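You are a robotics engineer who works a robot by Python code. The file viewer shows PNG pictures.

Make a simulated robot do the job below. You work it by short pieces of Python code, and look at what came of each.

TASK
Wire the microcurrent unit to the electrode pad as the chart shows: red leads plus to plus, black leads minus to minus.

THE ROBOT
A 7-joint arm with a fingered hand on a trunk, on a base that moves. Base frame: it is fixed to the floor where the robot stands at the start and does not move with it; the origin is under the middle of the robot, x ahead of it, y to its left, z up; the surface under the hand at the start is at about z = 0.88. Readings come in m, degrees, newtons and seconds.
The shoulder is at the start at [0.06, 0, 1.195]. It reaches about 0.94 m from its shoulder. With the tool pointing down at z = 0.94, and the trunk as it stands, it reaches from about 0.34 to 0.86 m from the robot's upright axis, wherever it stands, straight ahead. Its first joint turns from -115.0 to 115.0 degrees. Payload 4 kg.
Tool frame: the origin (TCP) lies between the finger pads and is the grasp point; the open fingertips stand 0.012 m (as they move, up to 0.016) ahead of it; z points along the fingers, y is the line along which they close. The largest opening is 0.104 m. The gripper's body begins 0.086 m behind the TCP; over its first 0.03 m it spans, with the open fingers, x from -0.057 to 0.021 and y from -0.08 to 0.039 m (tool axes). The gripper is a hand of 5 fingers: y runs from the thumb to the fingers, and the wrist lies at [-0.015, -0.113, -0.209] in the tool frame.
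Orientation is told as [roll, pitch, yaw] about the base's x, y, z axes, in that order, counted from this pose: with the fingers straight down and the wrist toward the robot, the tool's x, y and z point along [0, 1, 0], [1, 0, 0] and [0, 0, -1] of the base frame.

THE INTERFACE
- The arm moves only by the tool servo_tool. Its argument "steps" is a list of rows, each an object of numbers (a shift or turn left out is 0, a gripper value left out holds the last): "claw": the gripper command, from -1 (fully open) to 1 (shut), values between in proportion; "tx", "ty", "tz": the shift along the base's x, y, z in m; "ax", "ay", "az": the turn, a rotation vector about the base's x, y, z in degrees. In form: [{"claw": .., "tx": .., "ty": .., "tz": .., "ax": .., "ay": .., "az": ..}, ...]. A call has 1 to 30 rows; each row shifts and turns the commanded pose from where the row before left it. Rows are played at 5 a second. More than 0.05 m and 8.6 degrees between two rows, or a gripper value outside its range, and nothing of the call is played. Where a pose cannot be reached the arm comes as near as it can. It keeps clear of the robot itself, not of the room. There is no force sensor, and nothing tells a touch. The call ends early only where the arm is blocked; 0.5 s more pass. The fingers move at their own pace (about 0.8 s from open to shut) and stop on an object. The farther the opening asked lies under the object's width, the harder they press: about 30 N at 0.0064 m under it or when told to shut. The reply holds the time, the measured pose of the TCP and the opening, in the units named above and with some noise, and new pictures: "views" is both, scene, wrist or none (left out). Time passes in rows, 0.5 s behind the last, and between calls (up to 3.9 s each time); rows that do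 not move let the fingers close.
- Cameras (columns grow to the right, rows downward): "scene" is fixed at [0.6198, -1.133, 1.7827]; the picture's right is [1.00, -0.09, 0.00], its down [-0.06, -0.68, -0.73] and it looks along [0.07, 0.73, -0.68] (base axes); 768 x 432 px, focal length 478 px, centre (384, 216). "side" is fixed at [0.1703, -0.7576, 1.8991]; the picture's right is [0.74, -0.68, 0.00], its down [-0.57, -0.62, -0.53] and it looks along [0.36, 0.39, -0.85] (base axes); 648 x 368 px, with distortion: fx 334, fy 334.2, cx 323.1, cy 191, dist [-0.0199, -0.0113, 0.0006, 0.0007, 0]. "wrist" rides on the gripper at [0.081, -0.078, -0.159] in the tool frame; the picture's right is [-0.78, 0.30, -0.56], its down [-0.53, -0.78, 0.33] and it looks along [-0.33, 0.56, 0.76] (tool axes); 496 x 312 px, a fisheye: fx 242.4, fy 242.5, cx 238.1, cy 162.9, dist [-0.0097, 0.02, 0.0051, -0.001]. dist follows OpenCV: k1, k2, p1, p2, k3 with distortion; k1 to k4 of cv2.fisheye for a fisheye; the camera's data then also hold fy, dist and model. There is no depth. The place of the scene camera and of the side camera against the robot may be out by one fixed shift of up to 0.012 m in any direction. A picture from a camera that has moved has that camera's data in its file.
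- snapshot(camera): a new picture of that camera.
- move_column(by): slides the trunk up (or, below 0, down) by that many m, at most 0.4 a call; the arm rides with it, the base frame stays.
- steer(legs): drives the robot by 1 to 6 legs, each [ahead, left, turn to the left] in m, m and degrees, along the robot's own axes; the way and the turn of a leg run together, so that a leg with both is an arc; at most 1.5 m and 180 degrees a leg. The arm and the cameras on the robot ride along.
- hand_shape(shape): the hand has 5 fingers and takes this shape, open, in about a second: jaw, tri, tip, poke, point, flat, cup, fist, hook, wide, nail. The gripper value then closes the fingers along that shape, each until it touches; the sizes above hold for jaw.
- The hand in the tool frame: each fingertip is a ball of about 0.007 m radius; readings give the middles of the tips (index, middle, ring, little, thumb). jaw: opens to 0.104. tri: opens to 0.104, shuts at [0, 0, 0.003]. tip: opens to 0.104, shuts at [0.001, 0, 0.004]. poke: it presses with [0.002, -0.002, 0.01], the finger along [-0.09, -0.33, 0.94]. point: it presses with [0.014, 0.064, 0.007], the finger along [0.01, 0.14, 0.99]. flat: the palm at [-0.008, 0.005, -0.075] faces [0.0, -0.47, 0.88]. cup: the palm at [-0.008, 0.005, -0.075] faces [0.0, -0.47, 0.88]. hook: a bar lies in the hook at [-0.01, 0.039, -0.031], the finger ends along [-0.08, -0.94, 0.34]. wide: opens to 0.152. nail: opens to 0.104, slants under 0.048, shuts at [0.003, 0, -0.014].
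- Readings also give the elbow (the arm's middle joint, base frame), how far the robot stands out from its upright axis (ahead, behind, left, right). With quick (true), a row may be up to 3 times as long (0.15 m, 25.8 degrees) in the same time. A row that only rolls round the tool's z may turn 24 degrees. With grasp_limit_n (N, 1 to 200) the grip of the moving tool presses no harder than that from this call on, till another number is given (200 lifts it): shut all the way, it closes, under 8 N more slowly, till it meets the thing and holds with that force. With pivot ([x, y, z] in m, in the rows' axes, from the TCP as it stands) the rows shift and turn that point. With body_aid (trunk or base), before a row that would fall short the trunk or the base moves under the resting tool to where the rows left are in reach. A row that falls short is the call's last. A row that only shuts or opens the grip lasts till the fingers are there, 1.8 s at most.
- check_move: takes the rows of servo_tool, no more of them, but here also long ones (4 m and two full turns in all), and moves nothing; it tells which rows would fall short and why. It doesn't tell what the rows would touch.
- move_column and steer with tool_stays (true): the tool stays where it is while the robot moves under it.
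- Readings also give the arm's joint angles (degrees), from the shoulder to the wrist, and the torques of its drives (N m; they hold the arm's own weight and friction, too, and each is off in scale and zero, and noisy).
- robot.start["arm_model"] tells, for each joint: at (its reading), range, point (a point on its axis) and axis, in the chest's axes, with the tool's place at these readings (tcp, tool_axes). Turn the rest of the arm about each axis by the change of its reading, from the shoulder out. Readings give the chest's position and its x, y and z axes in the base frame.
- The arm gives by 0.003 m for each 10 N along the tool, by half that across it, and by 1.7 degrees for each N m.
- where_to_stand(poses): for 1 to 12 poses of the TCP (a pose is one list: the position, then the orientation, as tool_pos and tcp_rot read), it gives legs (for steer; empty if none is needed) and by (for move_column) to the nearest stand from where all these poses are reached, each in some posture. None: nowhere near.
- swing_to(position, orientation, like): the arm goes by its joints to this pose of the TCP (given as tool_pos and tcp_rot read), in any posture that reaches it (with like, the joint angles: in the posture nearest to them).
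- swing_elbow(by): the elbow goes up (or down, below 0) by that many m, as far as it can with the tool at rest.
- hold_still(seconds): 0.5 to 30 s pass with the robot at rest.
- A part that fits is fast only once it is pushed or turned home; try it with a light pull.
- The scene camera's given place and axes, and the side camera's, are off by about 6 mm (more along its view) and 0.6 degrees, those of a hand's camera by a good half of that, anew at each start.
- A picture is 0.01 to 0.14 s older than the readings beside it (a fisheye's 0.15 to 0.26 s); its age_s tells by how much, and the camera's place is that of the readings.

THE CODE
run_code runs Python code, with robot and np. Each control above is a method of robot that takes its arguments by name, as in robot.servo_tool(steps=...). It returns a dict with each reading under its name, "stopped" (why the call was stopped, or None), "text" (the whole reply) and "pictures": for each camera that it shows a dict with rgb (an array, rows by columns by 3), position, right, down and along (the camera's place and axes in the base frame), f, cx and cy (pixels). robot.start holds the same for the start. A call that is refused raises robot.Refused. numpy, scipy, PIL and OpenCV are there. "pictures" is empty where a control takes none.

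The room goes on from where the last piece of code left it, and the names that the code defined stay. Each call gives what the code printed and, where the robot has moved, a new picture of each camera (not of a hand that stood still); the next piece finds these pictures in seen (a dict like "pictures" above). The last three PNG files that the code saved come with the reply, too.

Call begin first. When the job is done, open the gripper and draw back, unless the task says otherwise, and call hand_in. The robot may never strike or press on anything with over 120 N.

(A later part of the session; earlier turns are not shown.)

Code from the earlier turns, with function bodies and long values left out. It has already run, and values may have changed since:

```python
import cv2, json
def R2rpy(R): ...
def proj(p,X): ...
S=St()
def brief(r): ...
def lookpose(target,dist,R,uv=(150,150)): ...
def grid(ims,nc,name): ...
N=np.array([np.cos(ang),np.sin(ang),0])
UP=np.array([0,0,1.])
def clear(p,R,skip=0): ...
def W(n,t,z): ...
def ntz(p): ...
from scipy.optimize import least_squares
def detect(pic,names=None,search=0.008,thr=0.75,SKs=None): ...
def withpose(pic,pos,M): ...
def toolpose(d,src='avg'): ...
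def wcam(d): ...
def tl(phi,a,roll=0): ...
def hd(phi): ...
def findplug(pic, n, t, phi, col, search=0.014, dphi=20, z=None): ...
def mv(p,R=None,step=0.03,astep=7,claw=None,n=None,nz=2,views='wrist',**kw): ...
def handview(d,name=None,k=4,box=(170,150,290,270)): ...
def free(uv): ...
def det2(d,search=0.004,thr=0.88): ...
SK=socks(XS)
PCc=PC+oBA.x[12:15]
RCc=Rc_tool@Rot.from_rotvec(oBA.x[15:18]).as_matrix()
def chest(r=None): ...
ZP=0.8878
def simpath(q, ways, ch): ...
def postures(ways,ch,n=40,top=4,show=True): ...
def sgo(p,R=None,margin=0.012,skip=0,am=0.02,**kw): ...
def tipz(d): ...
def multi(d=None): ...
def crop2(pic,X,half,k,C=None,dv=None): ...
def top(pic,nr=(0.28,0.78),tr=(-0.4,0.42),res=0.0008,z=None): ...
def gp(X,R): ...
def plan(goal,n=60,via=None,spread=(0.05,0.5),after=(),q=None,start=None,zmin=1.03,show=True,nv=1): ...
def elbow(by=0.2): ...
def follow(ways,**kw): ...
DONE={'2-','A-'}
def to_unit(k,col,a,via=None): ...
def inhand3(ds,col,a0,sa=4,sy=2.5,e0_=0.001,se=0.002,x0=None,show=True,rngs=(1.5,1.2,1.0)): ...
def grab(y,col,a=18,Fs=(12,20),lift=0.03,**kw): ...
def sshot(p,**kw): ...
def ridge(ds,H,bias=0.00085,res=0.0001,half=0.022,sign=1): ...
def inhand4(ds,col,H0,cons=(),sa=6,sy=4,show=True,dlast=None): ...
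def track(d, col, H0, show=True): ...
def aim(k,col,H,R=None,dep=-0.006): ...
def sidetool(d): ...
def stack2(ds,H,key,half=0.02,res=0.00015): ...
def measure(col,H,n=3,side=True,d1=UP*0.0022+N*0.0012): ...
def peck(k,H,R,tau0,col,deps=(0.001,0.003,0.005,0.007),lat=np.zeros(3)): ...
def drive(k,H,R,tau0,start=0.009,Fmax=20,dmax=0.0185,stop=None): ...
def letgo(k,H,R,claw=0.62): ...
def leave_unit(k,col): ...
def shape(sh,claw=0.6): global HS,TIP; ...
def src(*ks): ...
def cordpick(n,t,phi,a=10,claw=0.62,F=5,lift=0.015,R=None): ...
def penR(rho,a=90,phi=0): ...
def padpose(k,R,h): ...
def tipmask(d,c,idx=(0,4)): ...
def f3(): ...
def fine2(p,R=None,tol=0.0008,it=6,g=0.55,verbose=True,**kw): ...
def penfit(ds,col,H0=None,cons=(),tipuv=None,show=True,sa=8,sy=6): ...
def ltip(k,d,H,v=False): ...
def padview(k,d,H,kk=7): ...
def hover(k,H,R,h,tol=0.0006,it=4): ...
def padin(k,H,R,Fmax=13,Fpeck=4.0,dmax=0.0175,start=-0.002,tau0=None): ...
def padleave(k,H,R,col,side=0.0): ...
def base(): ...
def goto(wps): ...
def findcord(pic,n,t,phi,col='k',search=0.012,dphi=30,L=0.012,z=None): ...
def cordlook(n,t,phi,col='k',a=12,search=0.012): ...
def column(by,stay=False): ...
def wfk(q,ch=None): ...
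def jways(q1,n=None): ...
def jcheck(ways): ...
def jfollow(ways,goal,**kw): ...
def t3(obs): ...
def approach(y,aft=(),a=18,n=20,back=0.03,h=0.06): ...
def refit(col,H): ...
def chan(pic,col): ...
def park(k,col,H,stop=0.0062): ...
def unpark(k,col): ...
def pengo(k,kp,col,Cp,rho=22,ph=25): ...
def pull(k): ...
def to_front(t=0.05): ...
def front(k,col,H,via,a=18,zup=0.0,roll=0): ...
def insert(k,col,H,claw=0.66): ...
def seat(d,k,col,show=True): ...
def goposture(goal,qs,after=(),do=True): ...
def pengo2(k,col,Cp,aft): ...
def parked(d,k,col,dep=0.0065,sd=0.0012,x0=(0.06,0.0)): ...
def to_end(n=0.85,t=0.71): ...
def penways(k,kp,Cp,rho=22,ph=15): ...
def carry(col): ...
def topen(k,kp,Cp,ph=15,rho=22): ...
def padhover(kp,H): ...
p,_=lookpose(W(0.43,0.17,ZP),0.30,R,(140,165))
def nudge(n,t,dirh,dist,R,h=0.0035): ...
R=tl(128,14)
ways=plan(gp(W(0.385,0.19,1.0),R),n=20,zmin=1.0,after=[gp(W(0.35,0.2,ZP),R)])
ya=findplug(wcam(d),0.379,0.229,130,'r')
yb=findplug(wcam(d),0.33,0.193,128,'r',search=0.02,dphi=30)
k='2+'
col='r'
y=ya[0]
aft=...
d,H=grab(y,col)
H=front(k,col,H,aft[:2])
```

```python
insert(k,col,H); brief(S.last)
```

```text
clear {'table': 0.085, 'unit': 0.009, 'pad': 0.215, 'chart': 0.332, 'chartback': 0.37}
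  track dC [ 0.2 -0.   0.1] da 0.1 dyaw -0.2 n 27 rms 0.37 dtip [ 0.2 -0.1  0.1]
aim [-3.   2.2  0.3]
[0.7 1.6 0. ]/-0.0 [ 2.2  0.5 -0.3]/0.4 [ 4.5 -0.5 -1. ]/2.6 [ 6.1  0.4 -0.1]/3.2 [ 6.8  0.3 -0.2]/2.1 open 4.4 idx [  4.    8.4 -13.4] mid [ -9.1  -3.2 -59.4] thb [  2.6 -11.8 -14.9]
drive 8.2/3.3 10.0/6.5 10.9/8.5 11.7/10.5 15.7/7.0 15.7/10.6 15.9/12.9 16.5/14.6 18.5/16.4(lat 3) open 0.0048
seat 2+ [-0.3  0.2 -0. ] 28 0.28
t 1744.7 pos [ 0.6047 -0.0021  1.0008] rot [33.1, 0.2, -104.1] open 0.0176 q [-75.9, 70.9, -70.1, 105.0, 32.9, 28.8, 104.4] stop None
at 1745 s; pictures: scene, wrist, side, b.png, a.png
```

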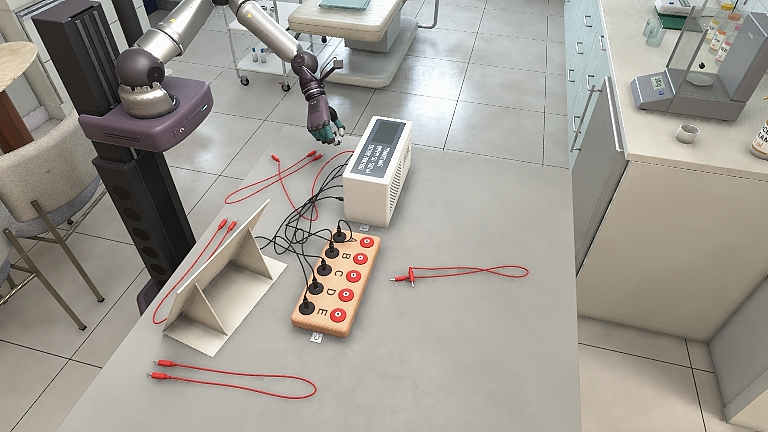

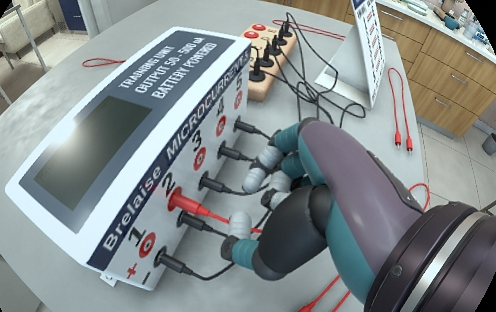

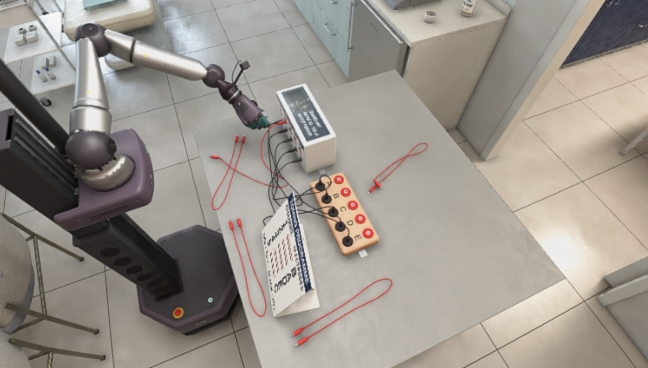

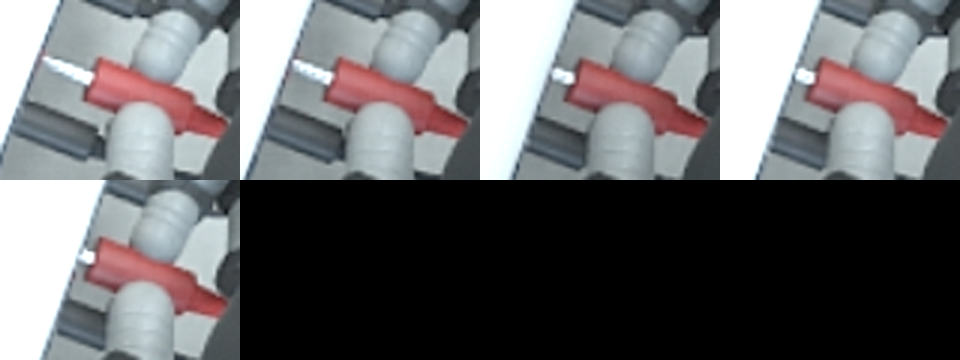

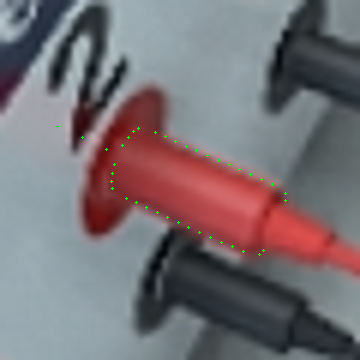

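```python
k='5+'; y=np.array([0.336,0.2,132.0]); sgo(S.p+UP*0.03-N*0.03,margin=0.003); elbow(0.1)
aft=[gp(W(0.35,0.22,1.0),tl(125,18)),gp(W(0.38,0.24,1.15),tl(100,18)),gp(W(0.48,0.10,1.12),tl(30,18)),gp(SK[k]-N*0.062,tl(0,18)),gp(SK[k]-N*0.015,tl(0,18))]
approach(y,aft,back=0.04,h=0.07); d,H=grab(y,col,search=0.02,dphi=25); S.off=np.zeros(3); H=front(k,col,H,aft[:3])
```

```text
elbow [0.2474, 0.2872, 1.4205] [-72.0, 49.4, -55.0, 110.5, -18.5, 27.9, 144.4] None
{'table': 0.003, 'unit': 0.229, 'pad': 0.306, 'chart': 0.243, 'chartback': 0.262}
  -72 [-19.  51. -18.  91. -44.  38. 141.] margin 0 clear 0.095 err 0.1689 elbow 0.22 L 3.0
  -72 [-20.  51. -18.  91. -44.  38. 141.] margin 0 clear 0.095 err 0.1690 elbow 0.22 L 3.0
  -72 [-20.  51. -18.  91. -44.  38. 141.] margin 0 clear 0.095 err 0.1689 elbow 0.22 L 3.1
t 1751.7 pos [0.3968 0.0416 0.9467] rot [18.1, 0.3, 22.7] open 0.0176 q [-46.5, 71.2, -69.0, 132.2, -69.6, -97.0, 58.1] stop None
plug [  0.3405   0.2095 147.1483] 0.96 36 0.19
down z/F 3.6/0.3 1.4/-0.1 0.5/0.3 0.3/0.6 0.3/3.7 err [-0.6  0.   0.3]
open 0.0071 idx [0.004, 0.0094, -0.0137] thb [0.0026, -0.0129, -0.0159] z 0.1
open 0.0055 idx [0.0042, 0.0085, -0.0146] thb [0.0019, -0.0131, -0.0151]
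inhand s 1.4 y -0.4 e 0.7 a 21.5 yaw -1.9 n 27 rms 0.20 tip [29.1 -3.8 -3.9] open 0.0055
Traceback (most recent call last):
  File "code198", line 3, in <module>
    approach(y,aft,back=0.04,h=0.07); d,H=grab(y,col,search=0.02,dphi=25); S.off=np.zeros(3); H=front(k,col,H,aft[:3])
                                                                                                ~~~~~^^^^^^^^^^^^^^^^^
  File "code167", line 2, in front
    for w in via: sgo(*w,margin=0.003,step=0.025)
                  ~~~^^^^^^^^^^^^^^^^^^^^^^^^^^^^
  File "code28", line 13, in sgo
    if not t.startswith('every row'): raise RuntimeError(t.split('\n')[0]+' sim %s %.0f %.3f'%(q.round(),mg,we))
                                      ^^^^^^^^^^^^^^^^^^^^^^^^^^^^^^^^^^^^^^^^^^^^^^^^^^^^^^^^^^^^^^^^^^^^^^^^^^
RuntimeError: would fall short: row 12, 13, 14 (row 12: joint 7 at its end (1 is at the shoulder); short by 0.01 m and 4.0 degrees; another posture of the arm reaches the last pose; with body_aid the robot looks for a place from which the rows are in reach) sim [ -72.  101. -116.  127.  -80.  -79.  172.] 0 0.103
at 1769 s; pictures: scene, wrist, side, a.png
```

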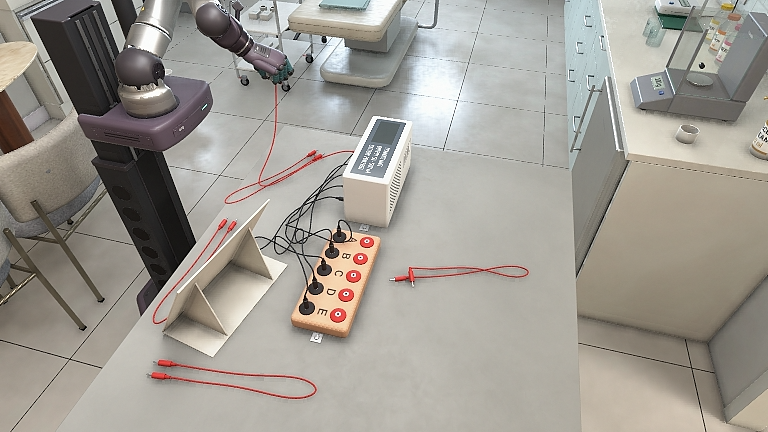

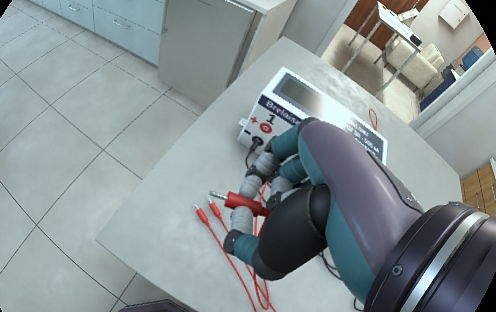

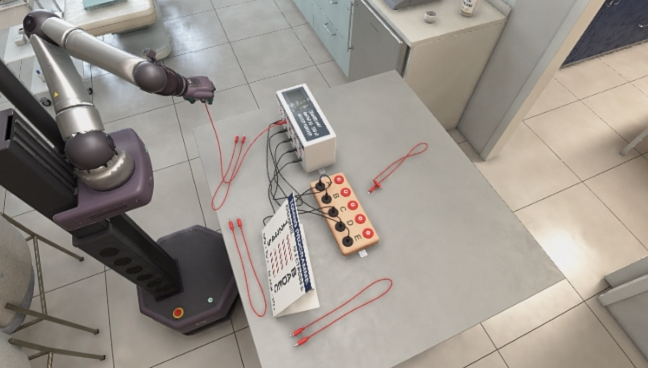

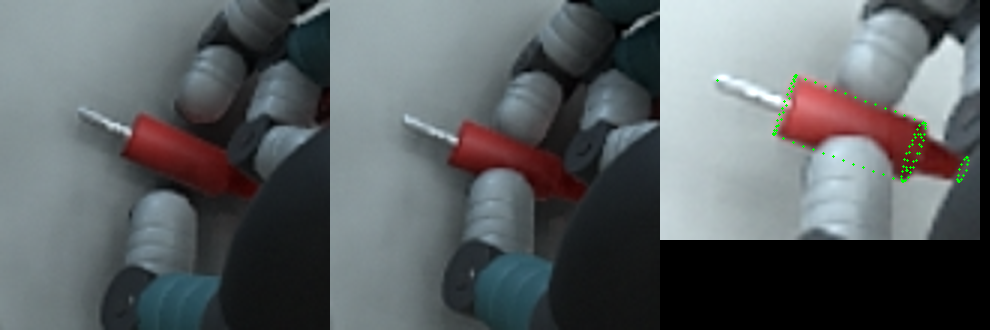

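```python
brief(S.last); goal=gp(W(0.53,0.07,1.04),tl(10,18))
ways=plan(goal,n=40,spread=(0.04,0.35),zmin=1.02,after=aft[3:]); print([ntz(w[0]).round(2) for w in ways],[R2rpy(w[1]).round() if hasattr(R2rpy(w[1]),'round') else R2rpy(w[1]) for w in ways])
```

```text
t 1768.6 pos [0.4357 0.0989 1.139 ] rot [17.9, 0.1, -9.2] open 0.0055 q [-91.6, 57.4, -114.1, 135.4, -88.0, -77.7, 120.4] stop None
  36 [-28.  55. -31.  91. -28.  33. 130.] margin 12 clear 0.095 err 0.0001 elbow 0.20 L 3.2
  35 [-26.  54. -28.  91. -32.  34. 133.] margin 10 clear 0.095 err 0.0002 elbow 0.21 L 3.0
  34 [-25.  53. -26.  91. -35.  34. 135.] margin 5 clear 0.095 err 0.0001 elbow 0.21 L 2.8
[array([0.38, 0.24, 1.14]), array([0.53, 0.16, 1.02]), array([0.53, 0.07, 1.03])] [array([18., -0., -9.]), array([ 11., -35., -59.]), array([ 18.,   0., -99.])]
at 1769 s; pictures: none, as the robot has not moved
```

```python
follow(ways,step=0.025); H=front(k,col,H,[])
```

```text
t 1773.7 pos [ 0.5229 -0.1118  1.028 ] rot [18.0, 0.0, -99.3] open 0.0042 q [-44.5, 35.7, -42.8, 114.0, -33.6, 25.7, 125.9] stop None
  track dC [ 0.4 -0.5  0.4] da -2.1 dyaw 0.3 n 27 rms 0.66 dtip [ 0.7 -0.3 -0.5]
  track dC [ 0.1 -0.   0. ] da -0.8 dyaw 0.4 n 26 rms 0.55 dtip [ 0.2  0.2 -0.3]
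  ridge [(np.float64(-2.2), 76), (np.float64(-1.6), 108)]
fused C [  3.8  -2.5 -11.6] e 2.4 a 17.7 yaw -0.5 sc 1.022 n 26 rms 0.56 tip [29.3 -2.8 -3.5] [-0.4  0.4 -0.2 -0.1  1.6  1.  -0.7]
  ridge [(np.float64(-0.4), 73), (np.float64(0.4), 72)]
fused C [  3.7  -2.5 -11.5] e 2.5 a 17.3 yaw -0.7 sc 1.020 n 26 rms 0.55 tip [29.3 -2.8 -3.6] [-0.3  0.5 -0.1 -0.2  1.5  1.1 -0.8]
open 4.2 idx [  4.1   8.3 -13.1] mid [ -7.6  -2.6 -59. ] thb [  2.8 -12.5 -15.4]
t 1778.4 pos [ 0.5264 -0.144   0.959 ] rot [21.4, 0.1, -111.3] open 0.0042 q [-41.0, 51.1, -42.4, 109.0, -25.7, 21.9, 136.3] stop None
at 1778 s; pictures: scene, wrist, side, b.png
```

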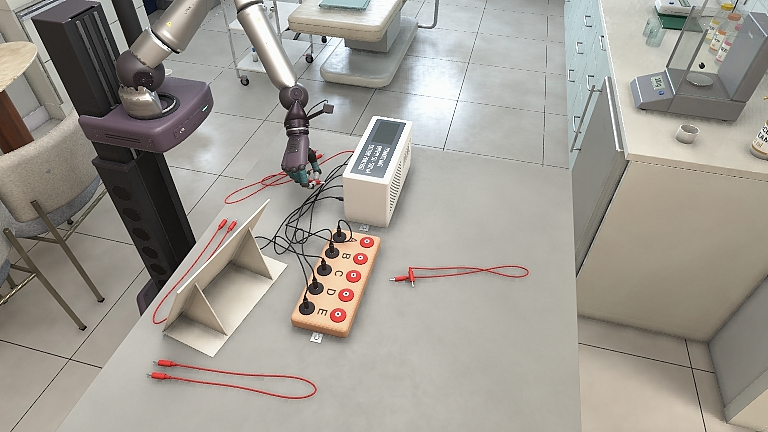

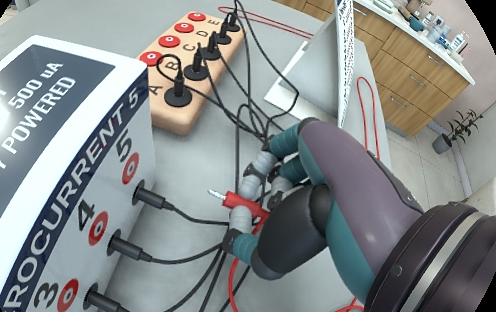

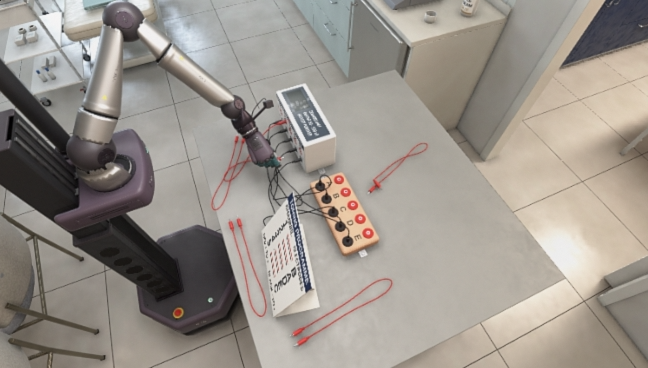

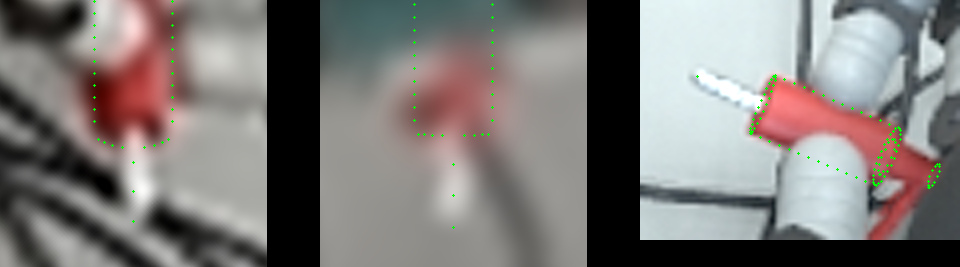

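```python
kp='A+'
if park(k,col,H):
    Cp,dp=unpark(k,col)
    for kk in ('A+','B+','C+','D+','E+'):
        for ph in (10,30,50,70):
            w=[gp(SK[kk]+UP*0.08,tl(ph,0)),gp(SK[kk]+UP*0.012,tl(ph,0))]; o=postures(w,chest(),n=5,show=False); c=clear(*w[1]); c.pop('pad'); c.pop('table')
            print(kk,ph,min(c.values()),(o[0][2].round(),round(o[0][3]),o[0][4],round(o[0][5],4)) if o else None)
```

```text
clear {'table': 0.086, 'unit': 0.008, 'pad': 0.078, 'chart': 0.189, 'chartback': 0.22}
  track dC [ 0.2 -0.1  0.2] da 0.2 dyaw 0.2 n 27 rms 0.56 dtip [0.2 0.  0.3]
aim [-3.3 -0.5  1.1]
[0.7 0.  1.1]/-0.4 [ 2.6 -0.1  0.6]/0.6 [ 3.5  0.2 -0.1]/1.1 [ 7.1  1.  -0. ]/2.2 open 4.1 idx [  4.3   7.6 -13.8] mid [ -7.6  -2.6 -59. ] thb [  3.2 -11.8 -15.3]
seat 5+ [-8.2 -0.3  0. ] 36 0.29
depth 5.5 lean 1.0 0.4 deg [ 0.9 -0.2] 35 0.28
A+ 10 0.013 (array([ 17.,  73.,  24.,  48., 112., -64., -78.]), 46, 0.041, np.float64(0.0))
A+ 30 0.02 (array([ -2.,  68., -23.,  60., -16.,  33.,  69.]), 58, 0.041, np.float64(0.0))
A+ 50 0.02 (array([ 26.,  66.,  24.,  66., -74.,  33.,  77.]), 64, 0.047, np.float64(0.0))
A+ 70 0.02 (array([14., 63., -5., 67.,  7., 13., -1.]), 65, 0.068, np.float64(0.0))
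B+ 10 0.047 (array([  5.,  75., -19.,  44., -21.,  51.,  83.]), 42, 0.05, np.float64(0.0))
B+ 30 0.036 (array([  8.,  69., -16.,  56., -24.,  33.,  67.]), 54, 0.059, np.float64(0.0))
B+ 50 0.034 (array([ 25.,  66.,  12.,  61., -55.,  27.,  61.]), 59, 0.079, np.float64(0.0))
B+ 70 0.042 (array([ 29.,  66.,  13.,  61., -25.,  17.,  15.]), 59, 0.051, np.float64(0.0))
C+ 10 0.081 (array([  -1.,   91.,  -77.,   38., -130.,  -57., -124.]), 33, 0.066, np.float64(0.0))
C+ 30 0.083 (array([ 17.,  71.,  -7.,  50., -31.,  35.,  65.]), 48, 0.083, np.float64(0.0))
C+ 50 0.055 (array([ 22.,  68.,  -3.,  55., -21.,  23.,  35.]), 53, 0.052, np.float64(0.0))
C+ 70 0.037 (array([ 34.,  70.,  15.,  54., -18.,  21.,   1.]), 52, 0.029, np.float64(0.0))
D+ 10 0.11 (array([ 15.,  83., -28.,  27.,  -6.,  54.,  68.]), 25, 0.074, np.float64(0.0))
D+ 30 0.074 (array([ 25.,  75.,   3.,  41., -39.,  39.,  60.]), 39, 0.05, np.float64(0.0))
D+ 50 0.052 (array([ 21.,  74., -19.,  45.,  14.,  26.,   9.]), 43, 0.037, np.float64(0.0))
D+ 70 0.045 (array([ 28.,  74., -10.,  43.,  29.,  29., -29.]), 41, 0.03, np.float64(0.0))
E+ 10 0.11 (array([  26.,   94.,  -14.,    2.,  162.,  -64., -117.]), 0, 0.02, np.float64(0.0027))
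E+ 30 0.081 (array([ 21.,  84., -35.,  27.,  15.,  41.,  35.]), 25, 0.031, np.float64(0.0))
E+ 50 0.062 (array([ 36.,  80.,  15.,  32., -29.,  34.,  21.]), 30, 0.028, np.float64(0.0))
E+ 70 0.055 (array([ 39.,  83.,  17.,  26.,  -6.,  36., -18.]), 24, 0.022, np.float64(0.0))
at 1790 s; pictures: scene, wrist, side, b.png, a.png
```

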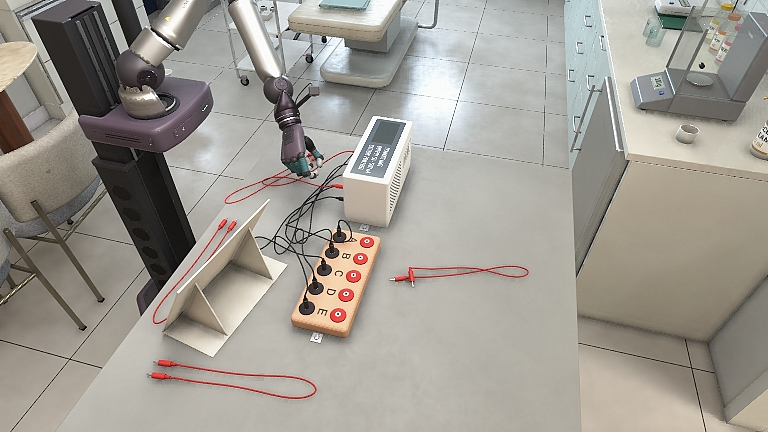

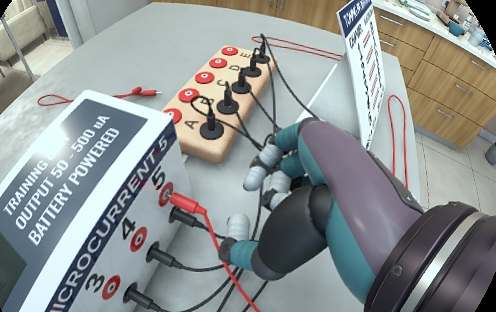

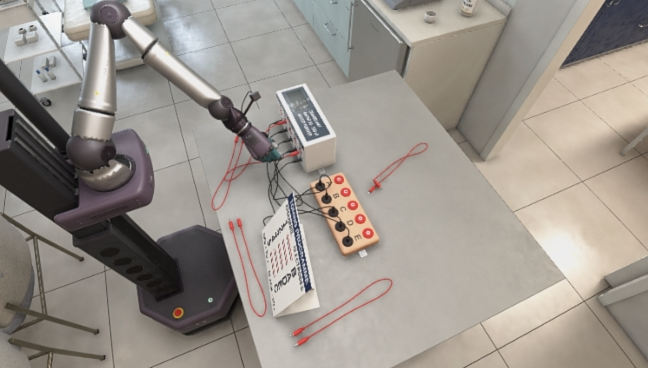

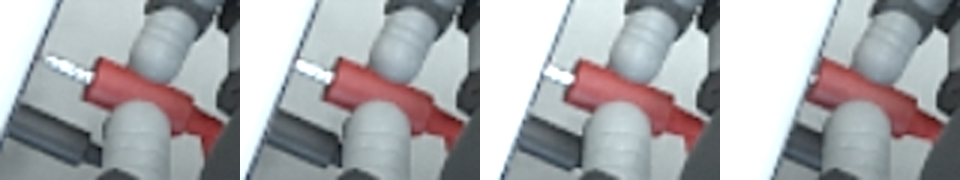

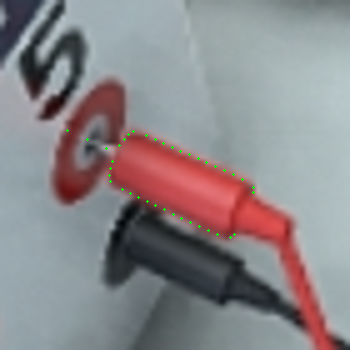

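```python
aft=topen(k,kp,Cp,ph=40); print(pengo2(k,col,Cp,aft))
```

```text
44 [-45.  68. -42. 118.  48. -45. 132.] margin 30 clear 0.121 err 0.0002 elbow 0.13 L 1.9
  24 [-59.  84. -59. 118.  41. -29. 158.] margin 14 clear 0.121 err 0.0000 elbow 0.03 L 1.4
  21 [-59.  85. -59. 118.  40. -29. 159.] margin 12 clear 0.121 err 0.0001 elbow 0.03 L 1.8
t 1794.4 pos [ 0.5691 -0.1751  1.0246] rot [89.9, 22.1, -109.2] open 0.0236 q [-33.8, 59.6, -30.4, 118.7, 47.5, -53.5, 121.8] stop None
elbow [0.3725, 0.0804, 1.3937] [-20.1, 54.8, -15.4, 118.6, 45.5, -62.6, 111.6] None
sim [  0.  65. -21.  64. -15.  26.  58.] mg 29 cl 0.046 err 0.0000 hand 0.024
  err [ 1.5  2.6 -3.8] [ 1.5  2.2 -3.5]
  err [ 0.   0.9 -1.3] [-0.1  0.7 -0.4] [-0.  -0.3 -0.7]
parked depth 6.4 lean 3.6 -0.5 [ 1.8 -0.9] 31 0.32 tool C [  1.4  -2.8 -12.2] d [0.031 0.061 0.998]
  err [-0.3 -0.6 -0.8] [-0.2 -0.7 -0.7] [-0.3 -0.4 -0.5]
parked depth 6.9 lean 2.2 -2.7 [ 2.3 -0.4] 33 0.75 tool C [  2.4  -1.7 -12. ] d [0.058 0.024 0.998]
False
at 1803 s; pictures: scene, wrist, side, a.png
```

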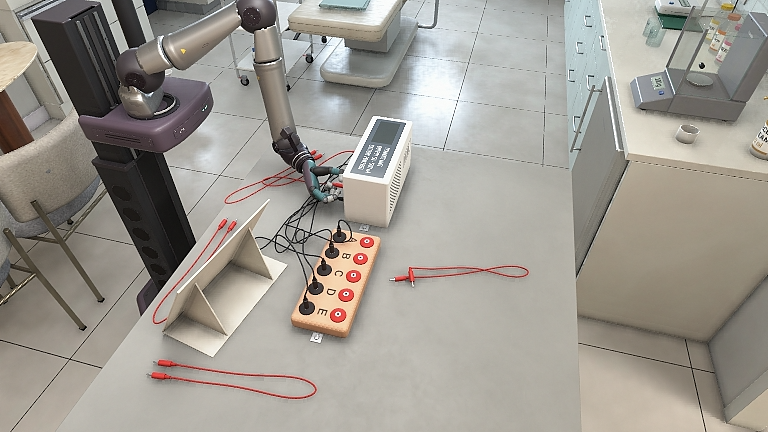

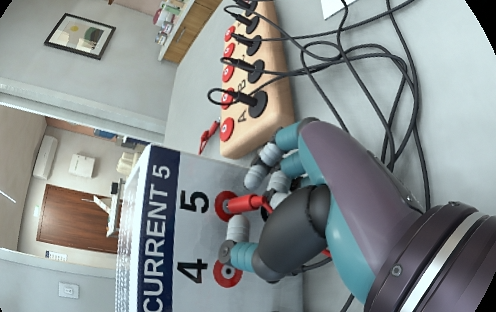

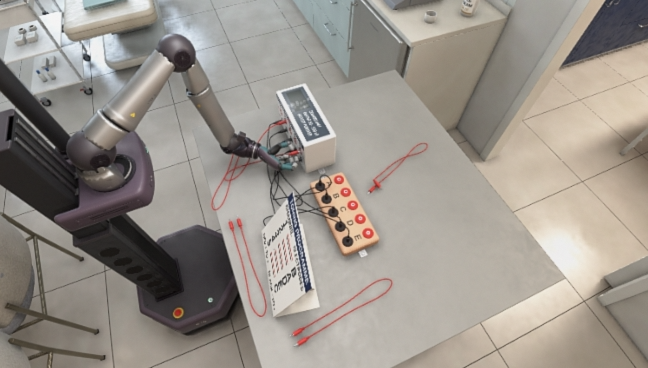

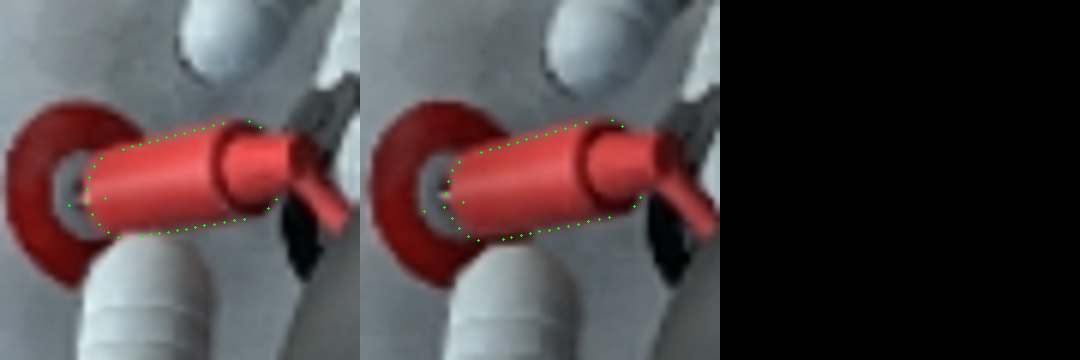

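```python
pull(k); H=carry(col); k=kp; R=padhover(k,H)
```

```text
open 7.1 idx [  4.3  10.4 -13. ] mid [ -8.8  -2.5 -56.3] thb [  2.9 -12.6 -16.1]
open 4.9 idx [  4.3   9.5 -12.1] mid [ -8.8  -1.9 -59.2] thb [  2.2 -12.  -15.7] [ 1.4 -3.6 -1.1]
open 4.8 idx [  4.3   9.5 -12.1] mid [ -8.8  -1.9 -59.2] thb [  2.2 -12.  -15.7] [ 2.8 -0.2 -1.6] [-16.8  -0.5  -0.3]
open 5.1 idx [  3.8   9.2 -11.8] mid [ -8.8  -1.9 -59.2] thb [  2.2 -12.  -15.7]
pen C [  3.2  -1.4 -12.5] a 89.9 yaw -1.8 sc 0.998 n 17 rms 0.24 tip [ 3.2 -2.2 14.3] [-0.2 -0.1 -0.  -0.3 -0.1  0.2]
t 1816.3 pos [ 0.6456 -0.3236  1.0077] rot [0.2, 0.1, -69.2] open 0.0051 q [0.6, 55.3, -19.9, 67.0, -14.3, 31.3, 52.3] stop None
{'table': 0.047, 'unit': 0.019, 'pad': 0.006, 'chart': 0.147, 'chartback': 0.172} (array([ -1.7983,  66.416 , -23.7422,  64.9188, -14.8837,  23.2575,  59.5749]), 62.91880851992738, 0.035, np.float64(6.963228503955168e-06))
hover err [ 1.5  1.  -4.3] [ 0.9 -0.2 -1.4]
{'table': 0.229, 'unit': 0.07, 'pad': 0.193, 'chart': 0.156, 'chartback': 0.232}
open 5.1 idx [  4.3   9.  -13.3] mid [ -8.8  -1.9 -59.2] thb [  2.2 -12.  -15.7]
at 1819 s; pictures: scene, wrist, side, a.png, b.png
```

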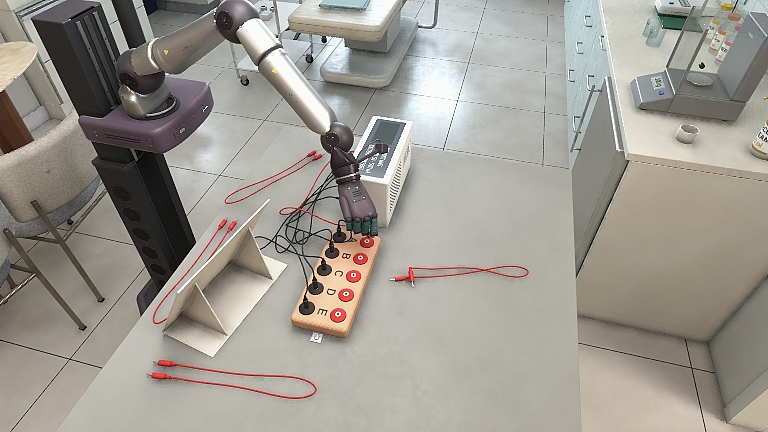

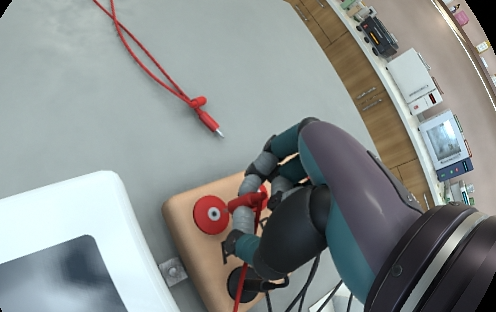

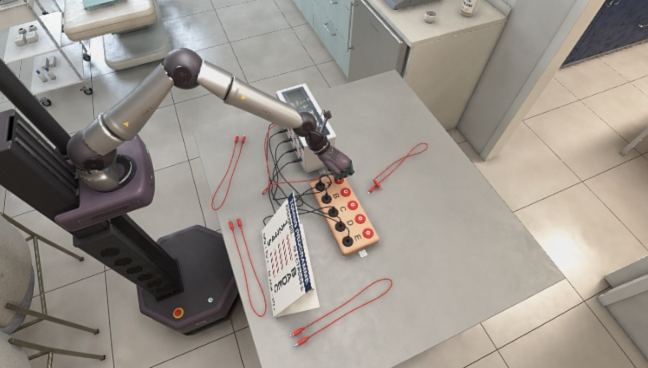

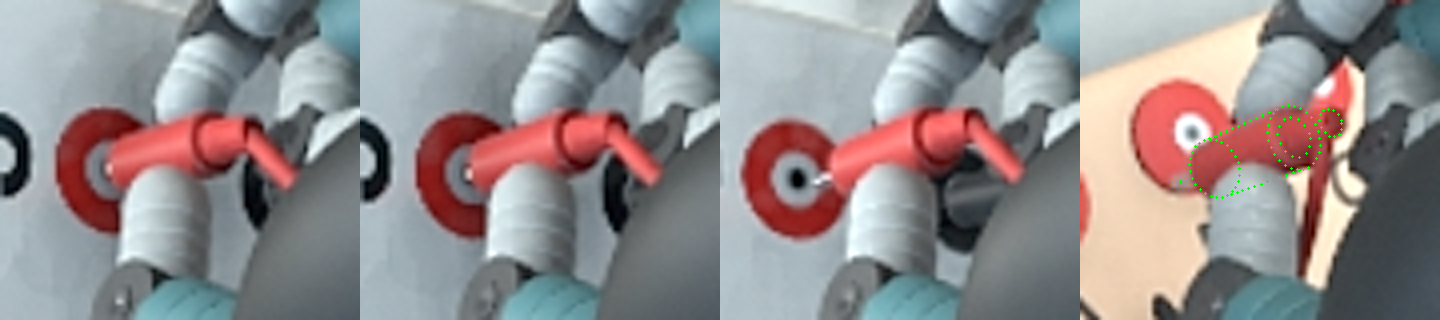

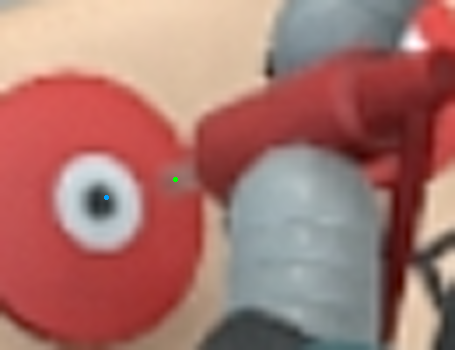

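```python
S.bias=np.zeros(3)
def locate(d,verbose=True):
    p,R=toolpose(d); o=det2(d,search=0.003); ks=[k for k in o if k not in DONE and k not in S.skip]
    if len(ks)<1: return p+S.bias,R
    def mk(x): return p+x[:3],cv2.Rodrigues(x[3:].copy())[0]@R
    def res(x):
        pp,RR=mk(x); cc=withpose(d['wrist'],pp+RR@PCc,RR@RCc)
        return np.r_[((proj(cc,[SK[k] for k in ks])-np.array([o[k][0] for k in ks]))/0.12).ravel(),x[:3]/S.sp,x[3:]/S.sr]
    q=least_squares(res,np.zeros(6),loss='soft_l1',x_scale=0.001); S.bias=0.5*S.bias+0.5*q.x[:3]; S.ks=ks
    if verbose: print('  locate',ks,(ntz(q.x[:3])*1e3).round(1),np.degrees(q.x[3:]).round(2),'rms %.2f'%(0.12*np.sqrt(np.mean(q.fun[:-6]**2))))
    return mk(q.x)
S.skip=set(); print(S.sp,S.sr); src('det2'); print(det2(S.d,search=0.003,thr=0.5)); locate(S.d); padview(k,S.d,H,7).save('a.png')
```

```text
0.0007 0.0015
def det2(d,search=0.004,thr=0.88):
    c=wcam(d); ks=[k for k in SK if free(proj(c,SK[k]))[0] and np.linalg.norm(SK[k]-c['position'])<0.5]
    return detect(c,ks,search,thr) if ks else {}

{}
at 1819 s; pictures: a.png
```

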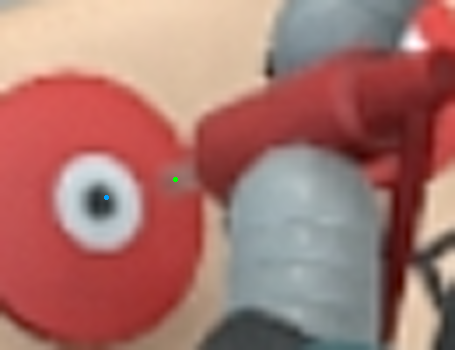

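```python
S.tgt=None
def det2(d,search=0.004,thr=0.88):
    c=wcam(d); ks=[k for k in SK if (free(proj(c,SK[k]))[0] or k==S.tgt) and np.linalg.norm(SK[k]-c['position'])<0.5]
    return detect(c,ks,search,thr) if ks else {}
S.tgt=k; print(det2(S.d,0.003,0.5)); bs=[]
for i in range(3):
    d=mv(S.p,nz=0); p1,_=locate(d); bs.append(p1-toolpose(d)[0])
print((np.array([ntz(b) for b in bs])*1e3).round(1)); padview(k,d,H,7).save('a.png')
```

```text
{'A+': (array([213.6517, 213.2709]), 0.9668740034103394, array([ 0.6547, -0.3226,  0.9227]))}
  locate ['A+'] [ 0.2 -0.5  0.3] [-0. -0. -0.] rms 0.01
  locate ['A+'] [ 0.4 -0.7  0.3] [-0. -0. -0.] rms 0.01
  locate ['A+'] [ 0.3 -0.5  0.2] [-0. -0. -0.] rms 0.01
[[ 0.2 -0.5  0.3]
 [ 0.4 -0.7  0.3]
 [ 0.3 -0.5  0.2]]
at 1820 s; pictures: scene, wrist, side, a.png
```

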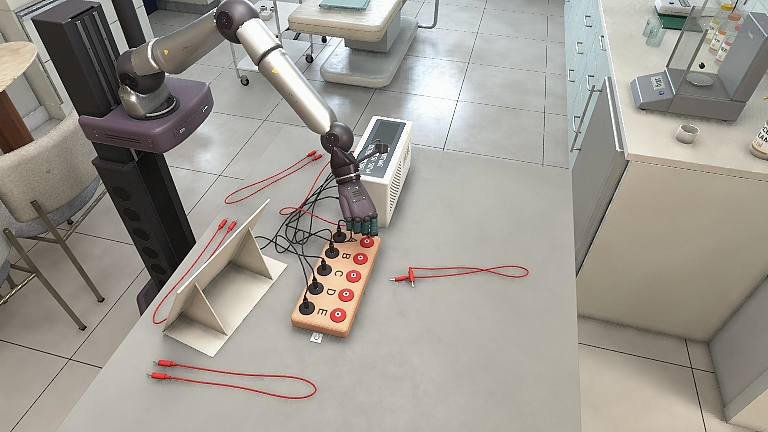

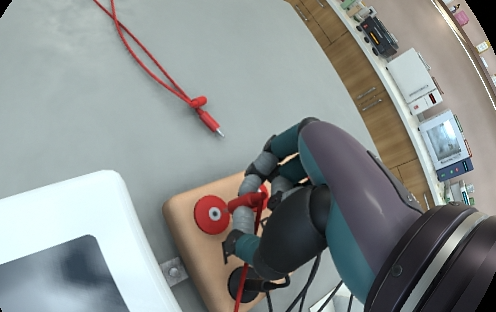

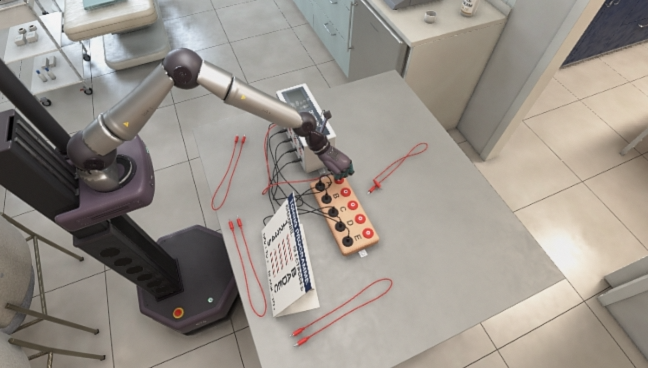

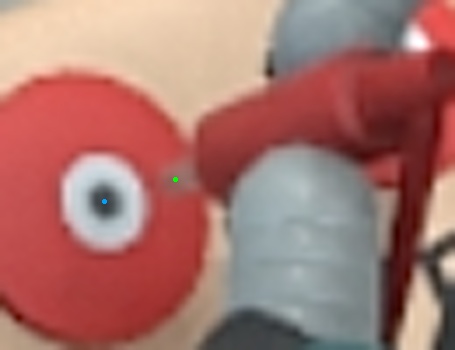

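```python
S.tgt=None; d=hover(k,H,R,0.005,it=5); d=padin(k,H,R,Fmax=12.5)
```

```text
hover err [-0.9  1.6 -1.1] [0.4 0.4 0.1]
dep -2 z -1.9 lat [-0.7 -0.5] F [-0.2  0.2  0.2] open 0.0051
dep 0 z 0.4 lat [-1.  -0.4] F [-0.6  0.4  0.8] open 0.0051
dep 2 z 1.5 lat [ 0.  -0.8] F [ 0.5 -0.5  1.9] open 0.0051
dep 4 z 2.6 lat [-0.  -0.6] F [ 0.9 -1.7  2.6] open 0.0048
dep 6 z 4.4 lat [ 0.6 -0. ] F [-0.1 -1.9  4. ] open 0.0048
dep 8 z 6.9 lat [0.5 0.6] F [-0.2 -2.3  3.7] open 0.0048
dep 10 z 7.7 lat [ 0.7 -0.3] F [-0.7 -1.3  5.4] open 0.0049
dep 12 z 8.7 lat [ 0.8 -0.2] F [-2.2 -0.5  7.9] open 0.005
dep 14 z 9.3 lat [ 0.7 -0. ] F [-1.7 -1.7  8.8] open 0.0051
dep 16 z 10.0 lat [ 0.5 -0.2] F [-1.6 -1.3 11.3] open 0.0053
dep 18 z 13.3 lat [ 1.1 -0.1] F [-2.1 -0.3 10.6] open 0.0052
dep 20 z 14.1 lat [ 0.8 -0.2] F [-1.2  0.1 12.7] open 0.0058
at 1828 s; pictures: scene, wrist, side, a.png
```

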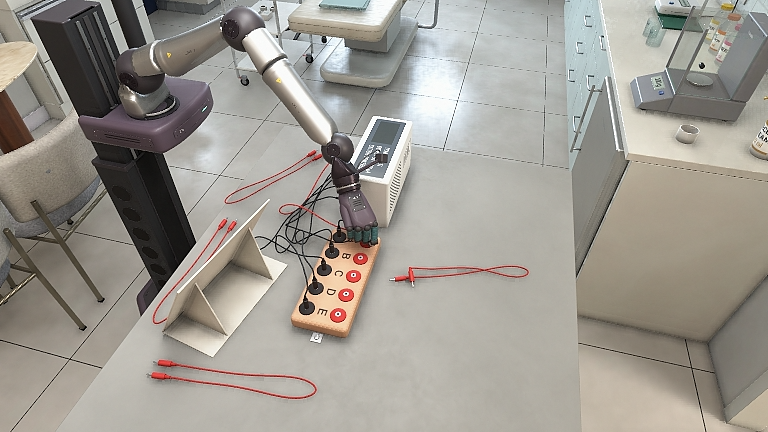

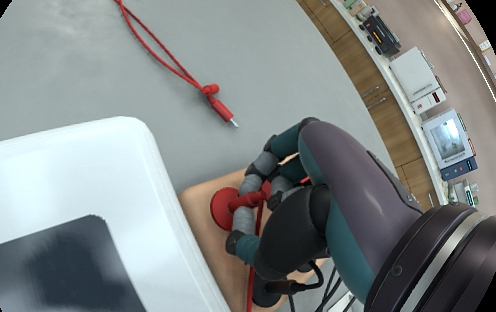

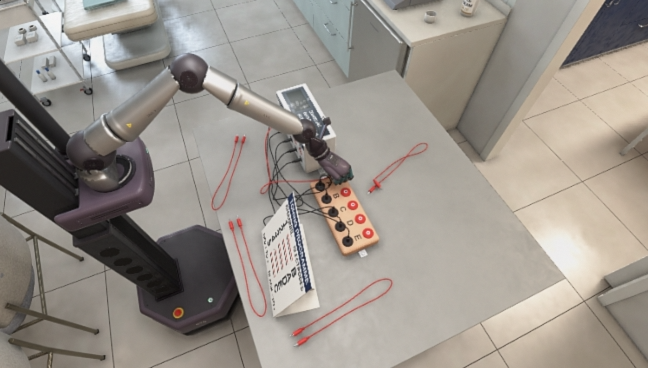

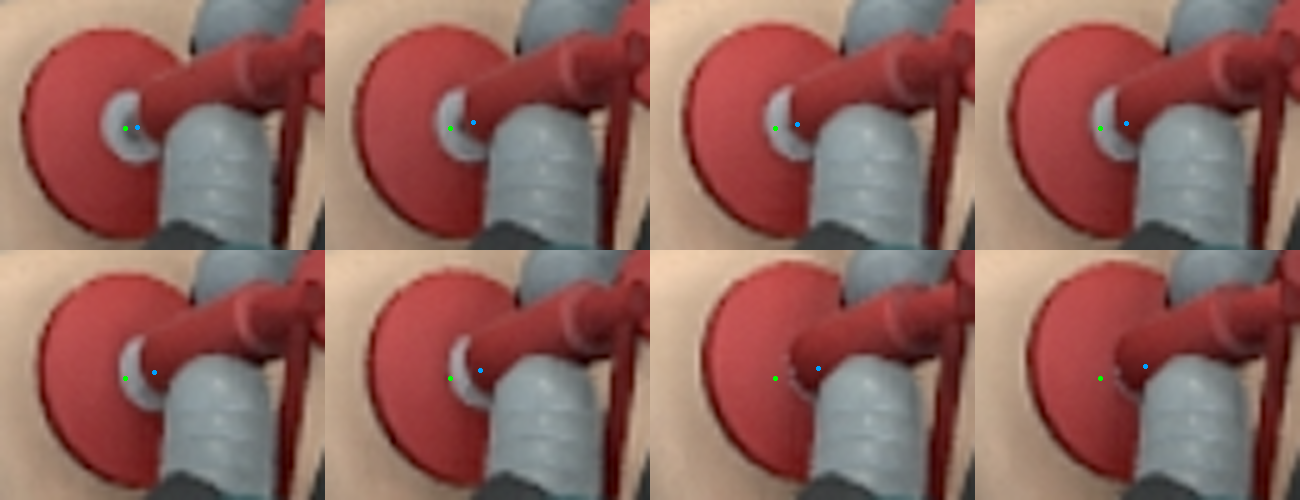

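```python
d=padleave(k,H,R,col); i0=crop2(wcam(d),SK[k]+UP*0.015,50,4); S.bias=np.zeros(3)
sgo(S.p+UP*0.1-N*0.08); R=tl(62,14); ways=plan(gp(W(0.435,0.22,0.96),R),n=24,zmin=1.08,after=[gp(W(0.45,0.25,ZP),R)]); follow(ways); d=mv(S.p)
ya=findplug(wcam(d),0.467,0.251,62,'r'); yb=findplug(wcam(d),0.441,0.265,62,'r'); print(ya,yb)
grid([i0,top(wcam(d),(0.35,0.58),(0.14,0.38),0.0006)],2,'a.png')
```

```text
39 [-67.  61. -40. 125.  -1. -20.  85.] margin 19 clear 0.144 err 0.0000 elbow 0.17 L 2.1
  38 [-64.  59. -37. 125.   7. -20.  75.] margin 18 clear 0.144 err 0.0001 elbow 0.18 L 2.4
  38 [-65.  59. -38. 125.   5. -20.  78.] margin 18 clear 0.144 err 0.0001 elbow 0.18 L 2.4
t 1837.5 pos [0.4849 0.0627 0.9485] rot [14.1, -0.1, -47.2] open 0.024 q [-66.5, 43.6, -45.9, 133.6, -6.5, -16.5, 77.0] stop None
(array([ 0.4665,  0.2517, 61.3308]), 0.97, 36, 0.23) (array([ 0.4422,  0.2652, 64.1058]), 0.97, 36, 0.19)
at 1838 s; pictures: scene, wrist, side, a.png
```

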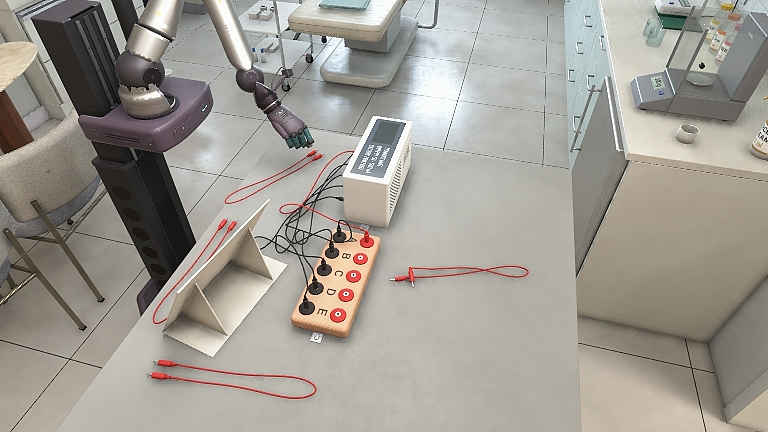

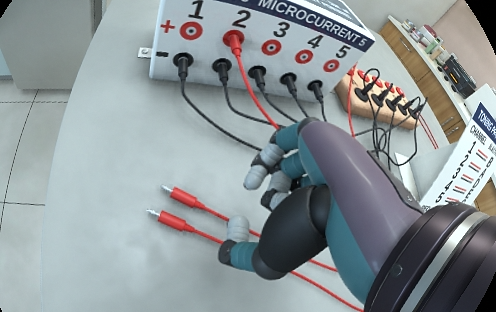

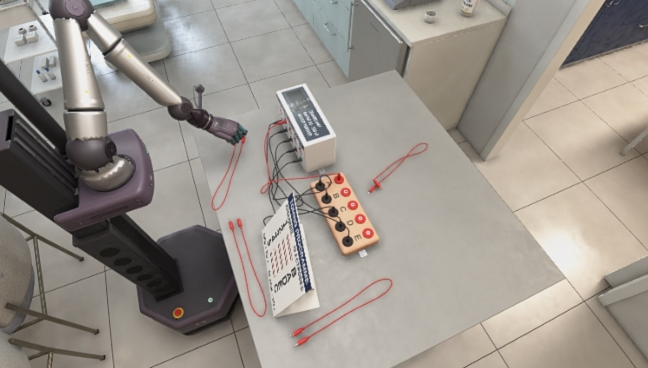

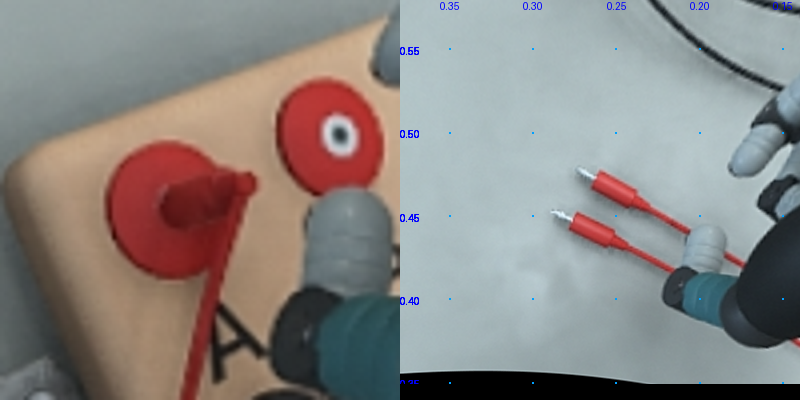

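```python
shape('poke',None); X=W(0.4544,0.2585,0)-hd(62)*0.008+hd(152)*0.0015; c=ntz(X)
d=nudge(c[0],c[1],152,0.036,R); shape('nail',0.58); d=mv(S.p-hd(62)*0.02+hd(-28)*0.01)
grid(S.ims+[top(wcam(d),(0.35,0.56),(0.16,0.38),0.0006)],3,'a.png'); brief(S.last)
ya=findplug(wcam(d),0.467,0.251,62,'r'); yb=findplug(wcam(d),0.413,0.28,65,'r',search=0.02,dphi=30); print(ya,yb)
```

```text
err [ 0.4  1.8 -3.4] [-0.4  0.5 -2.2] [-0.2  0.2 -1.4]
tipz 3.4
t 1852.3 pos [0.4748 0.0905 0.9541] rot [14.1, 0.0, -47.2] open 0.022 q [-74.7, 42.8, -48.1, 134.8, -1.0, -13.0, 76.4] stop None
(array([ 0.4673,  0.2511, 60.5869]), 0.97, 36, 0.21) (array([ 0.4126,  0.2819, 66.3702]), 0.97, 36, 0.17)
at 1852 s; pictures: scene, wrist, side, a.png
```

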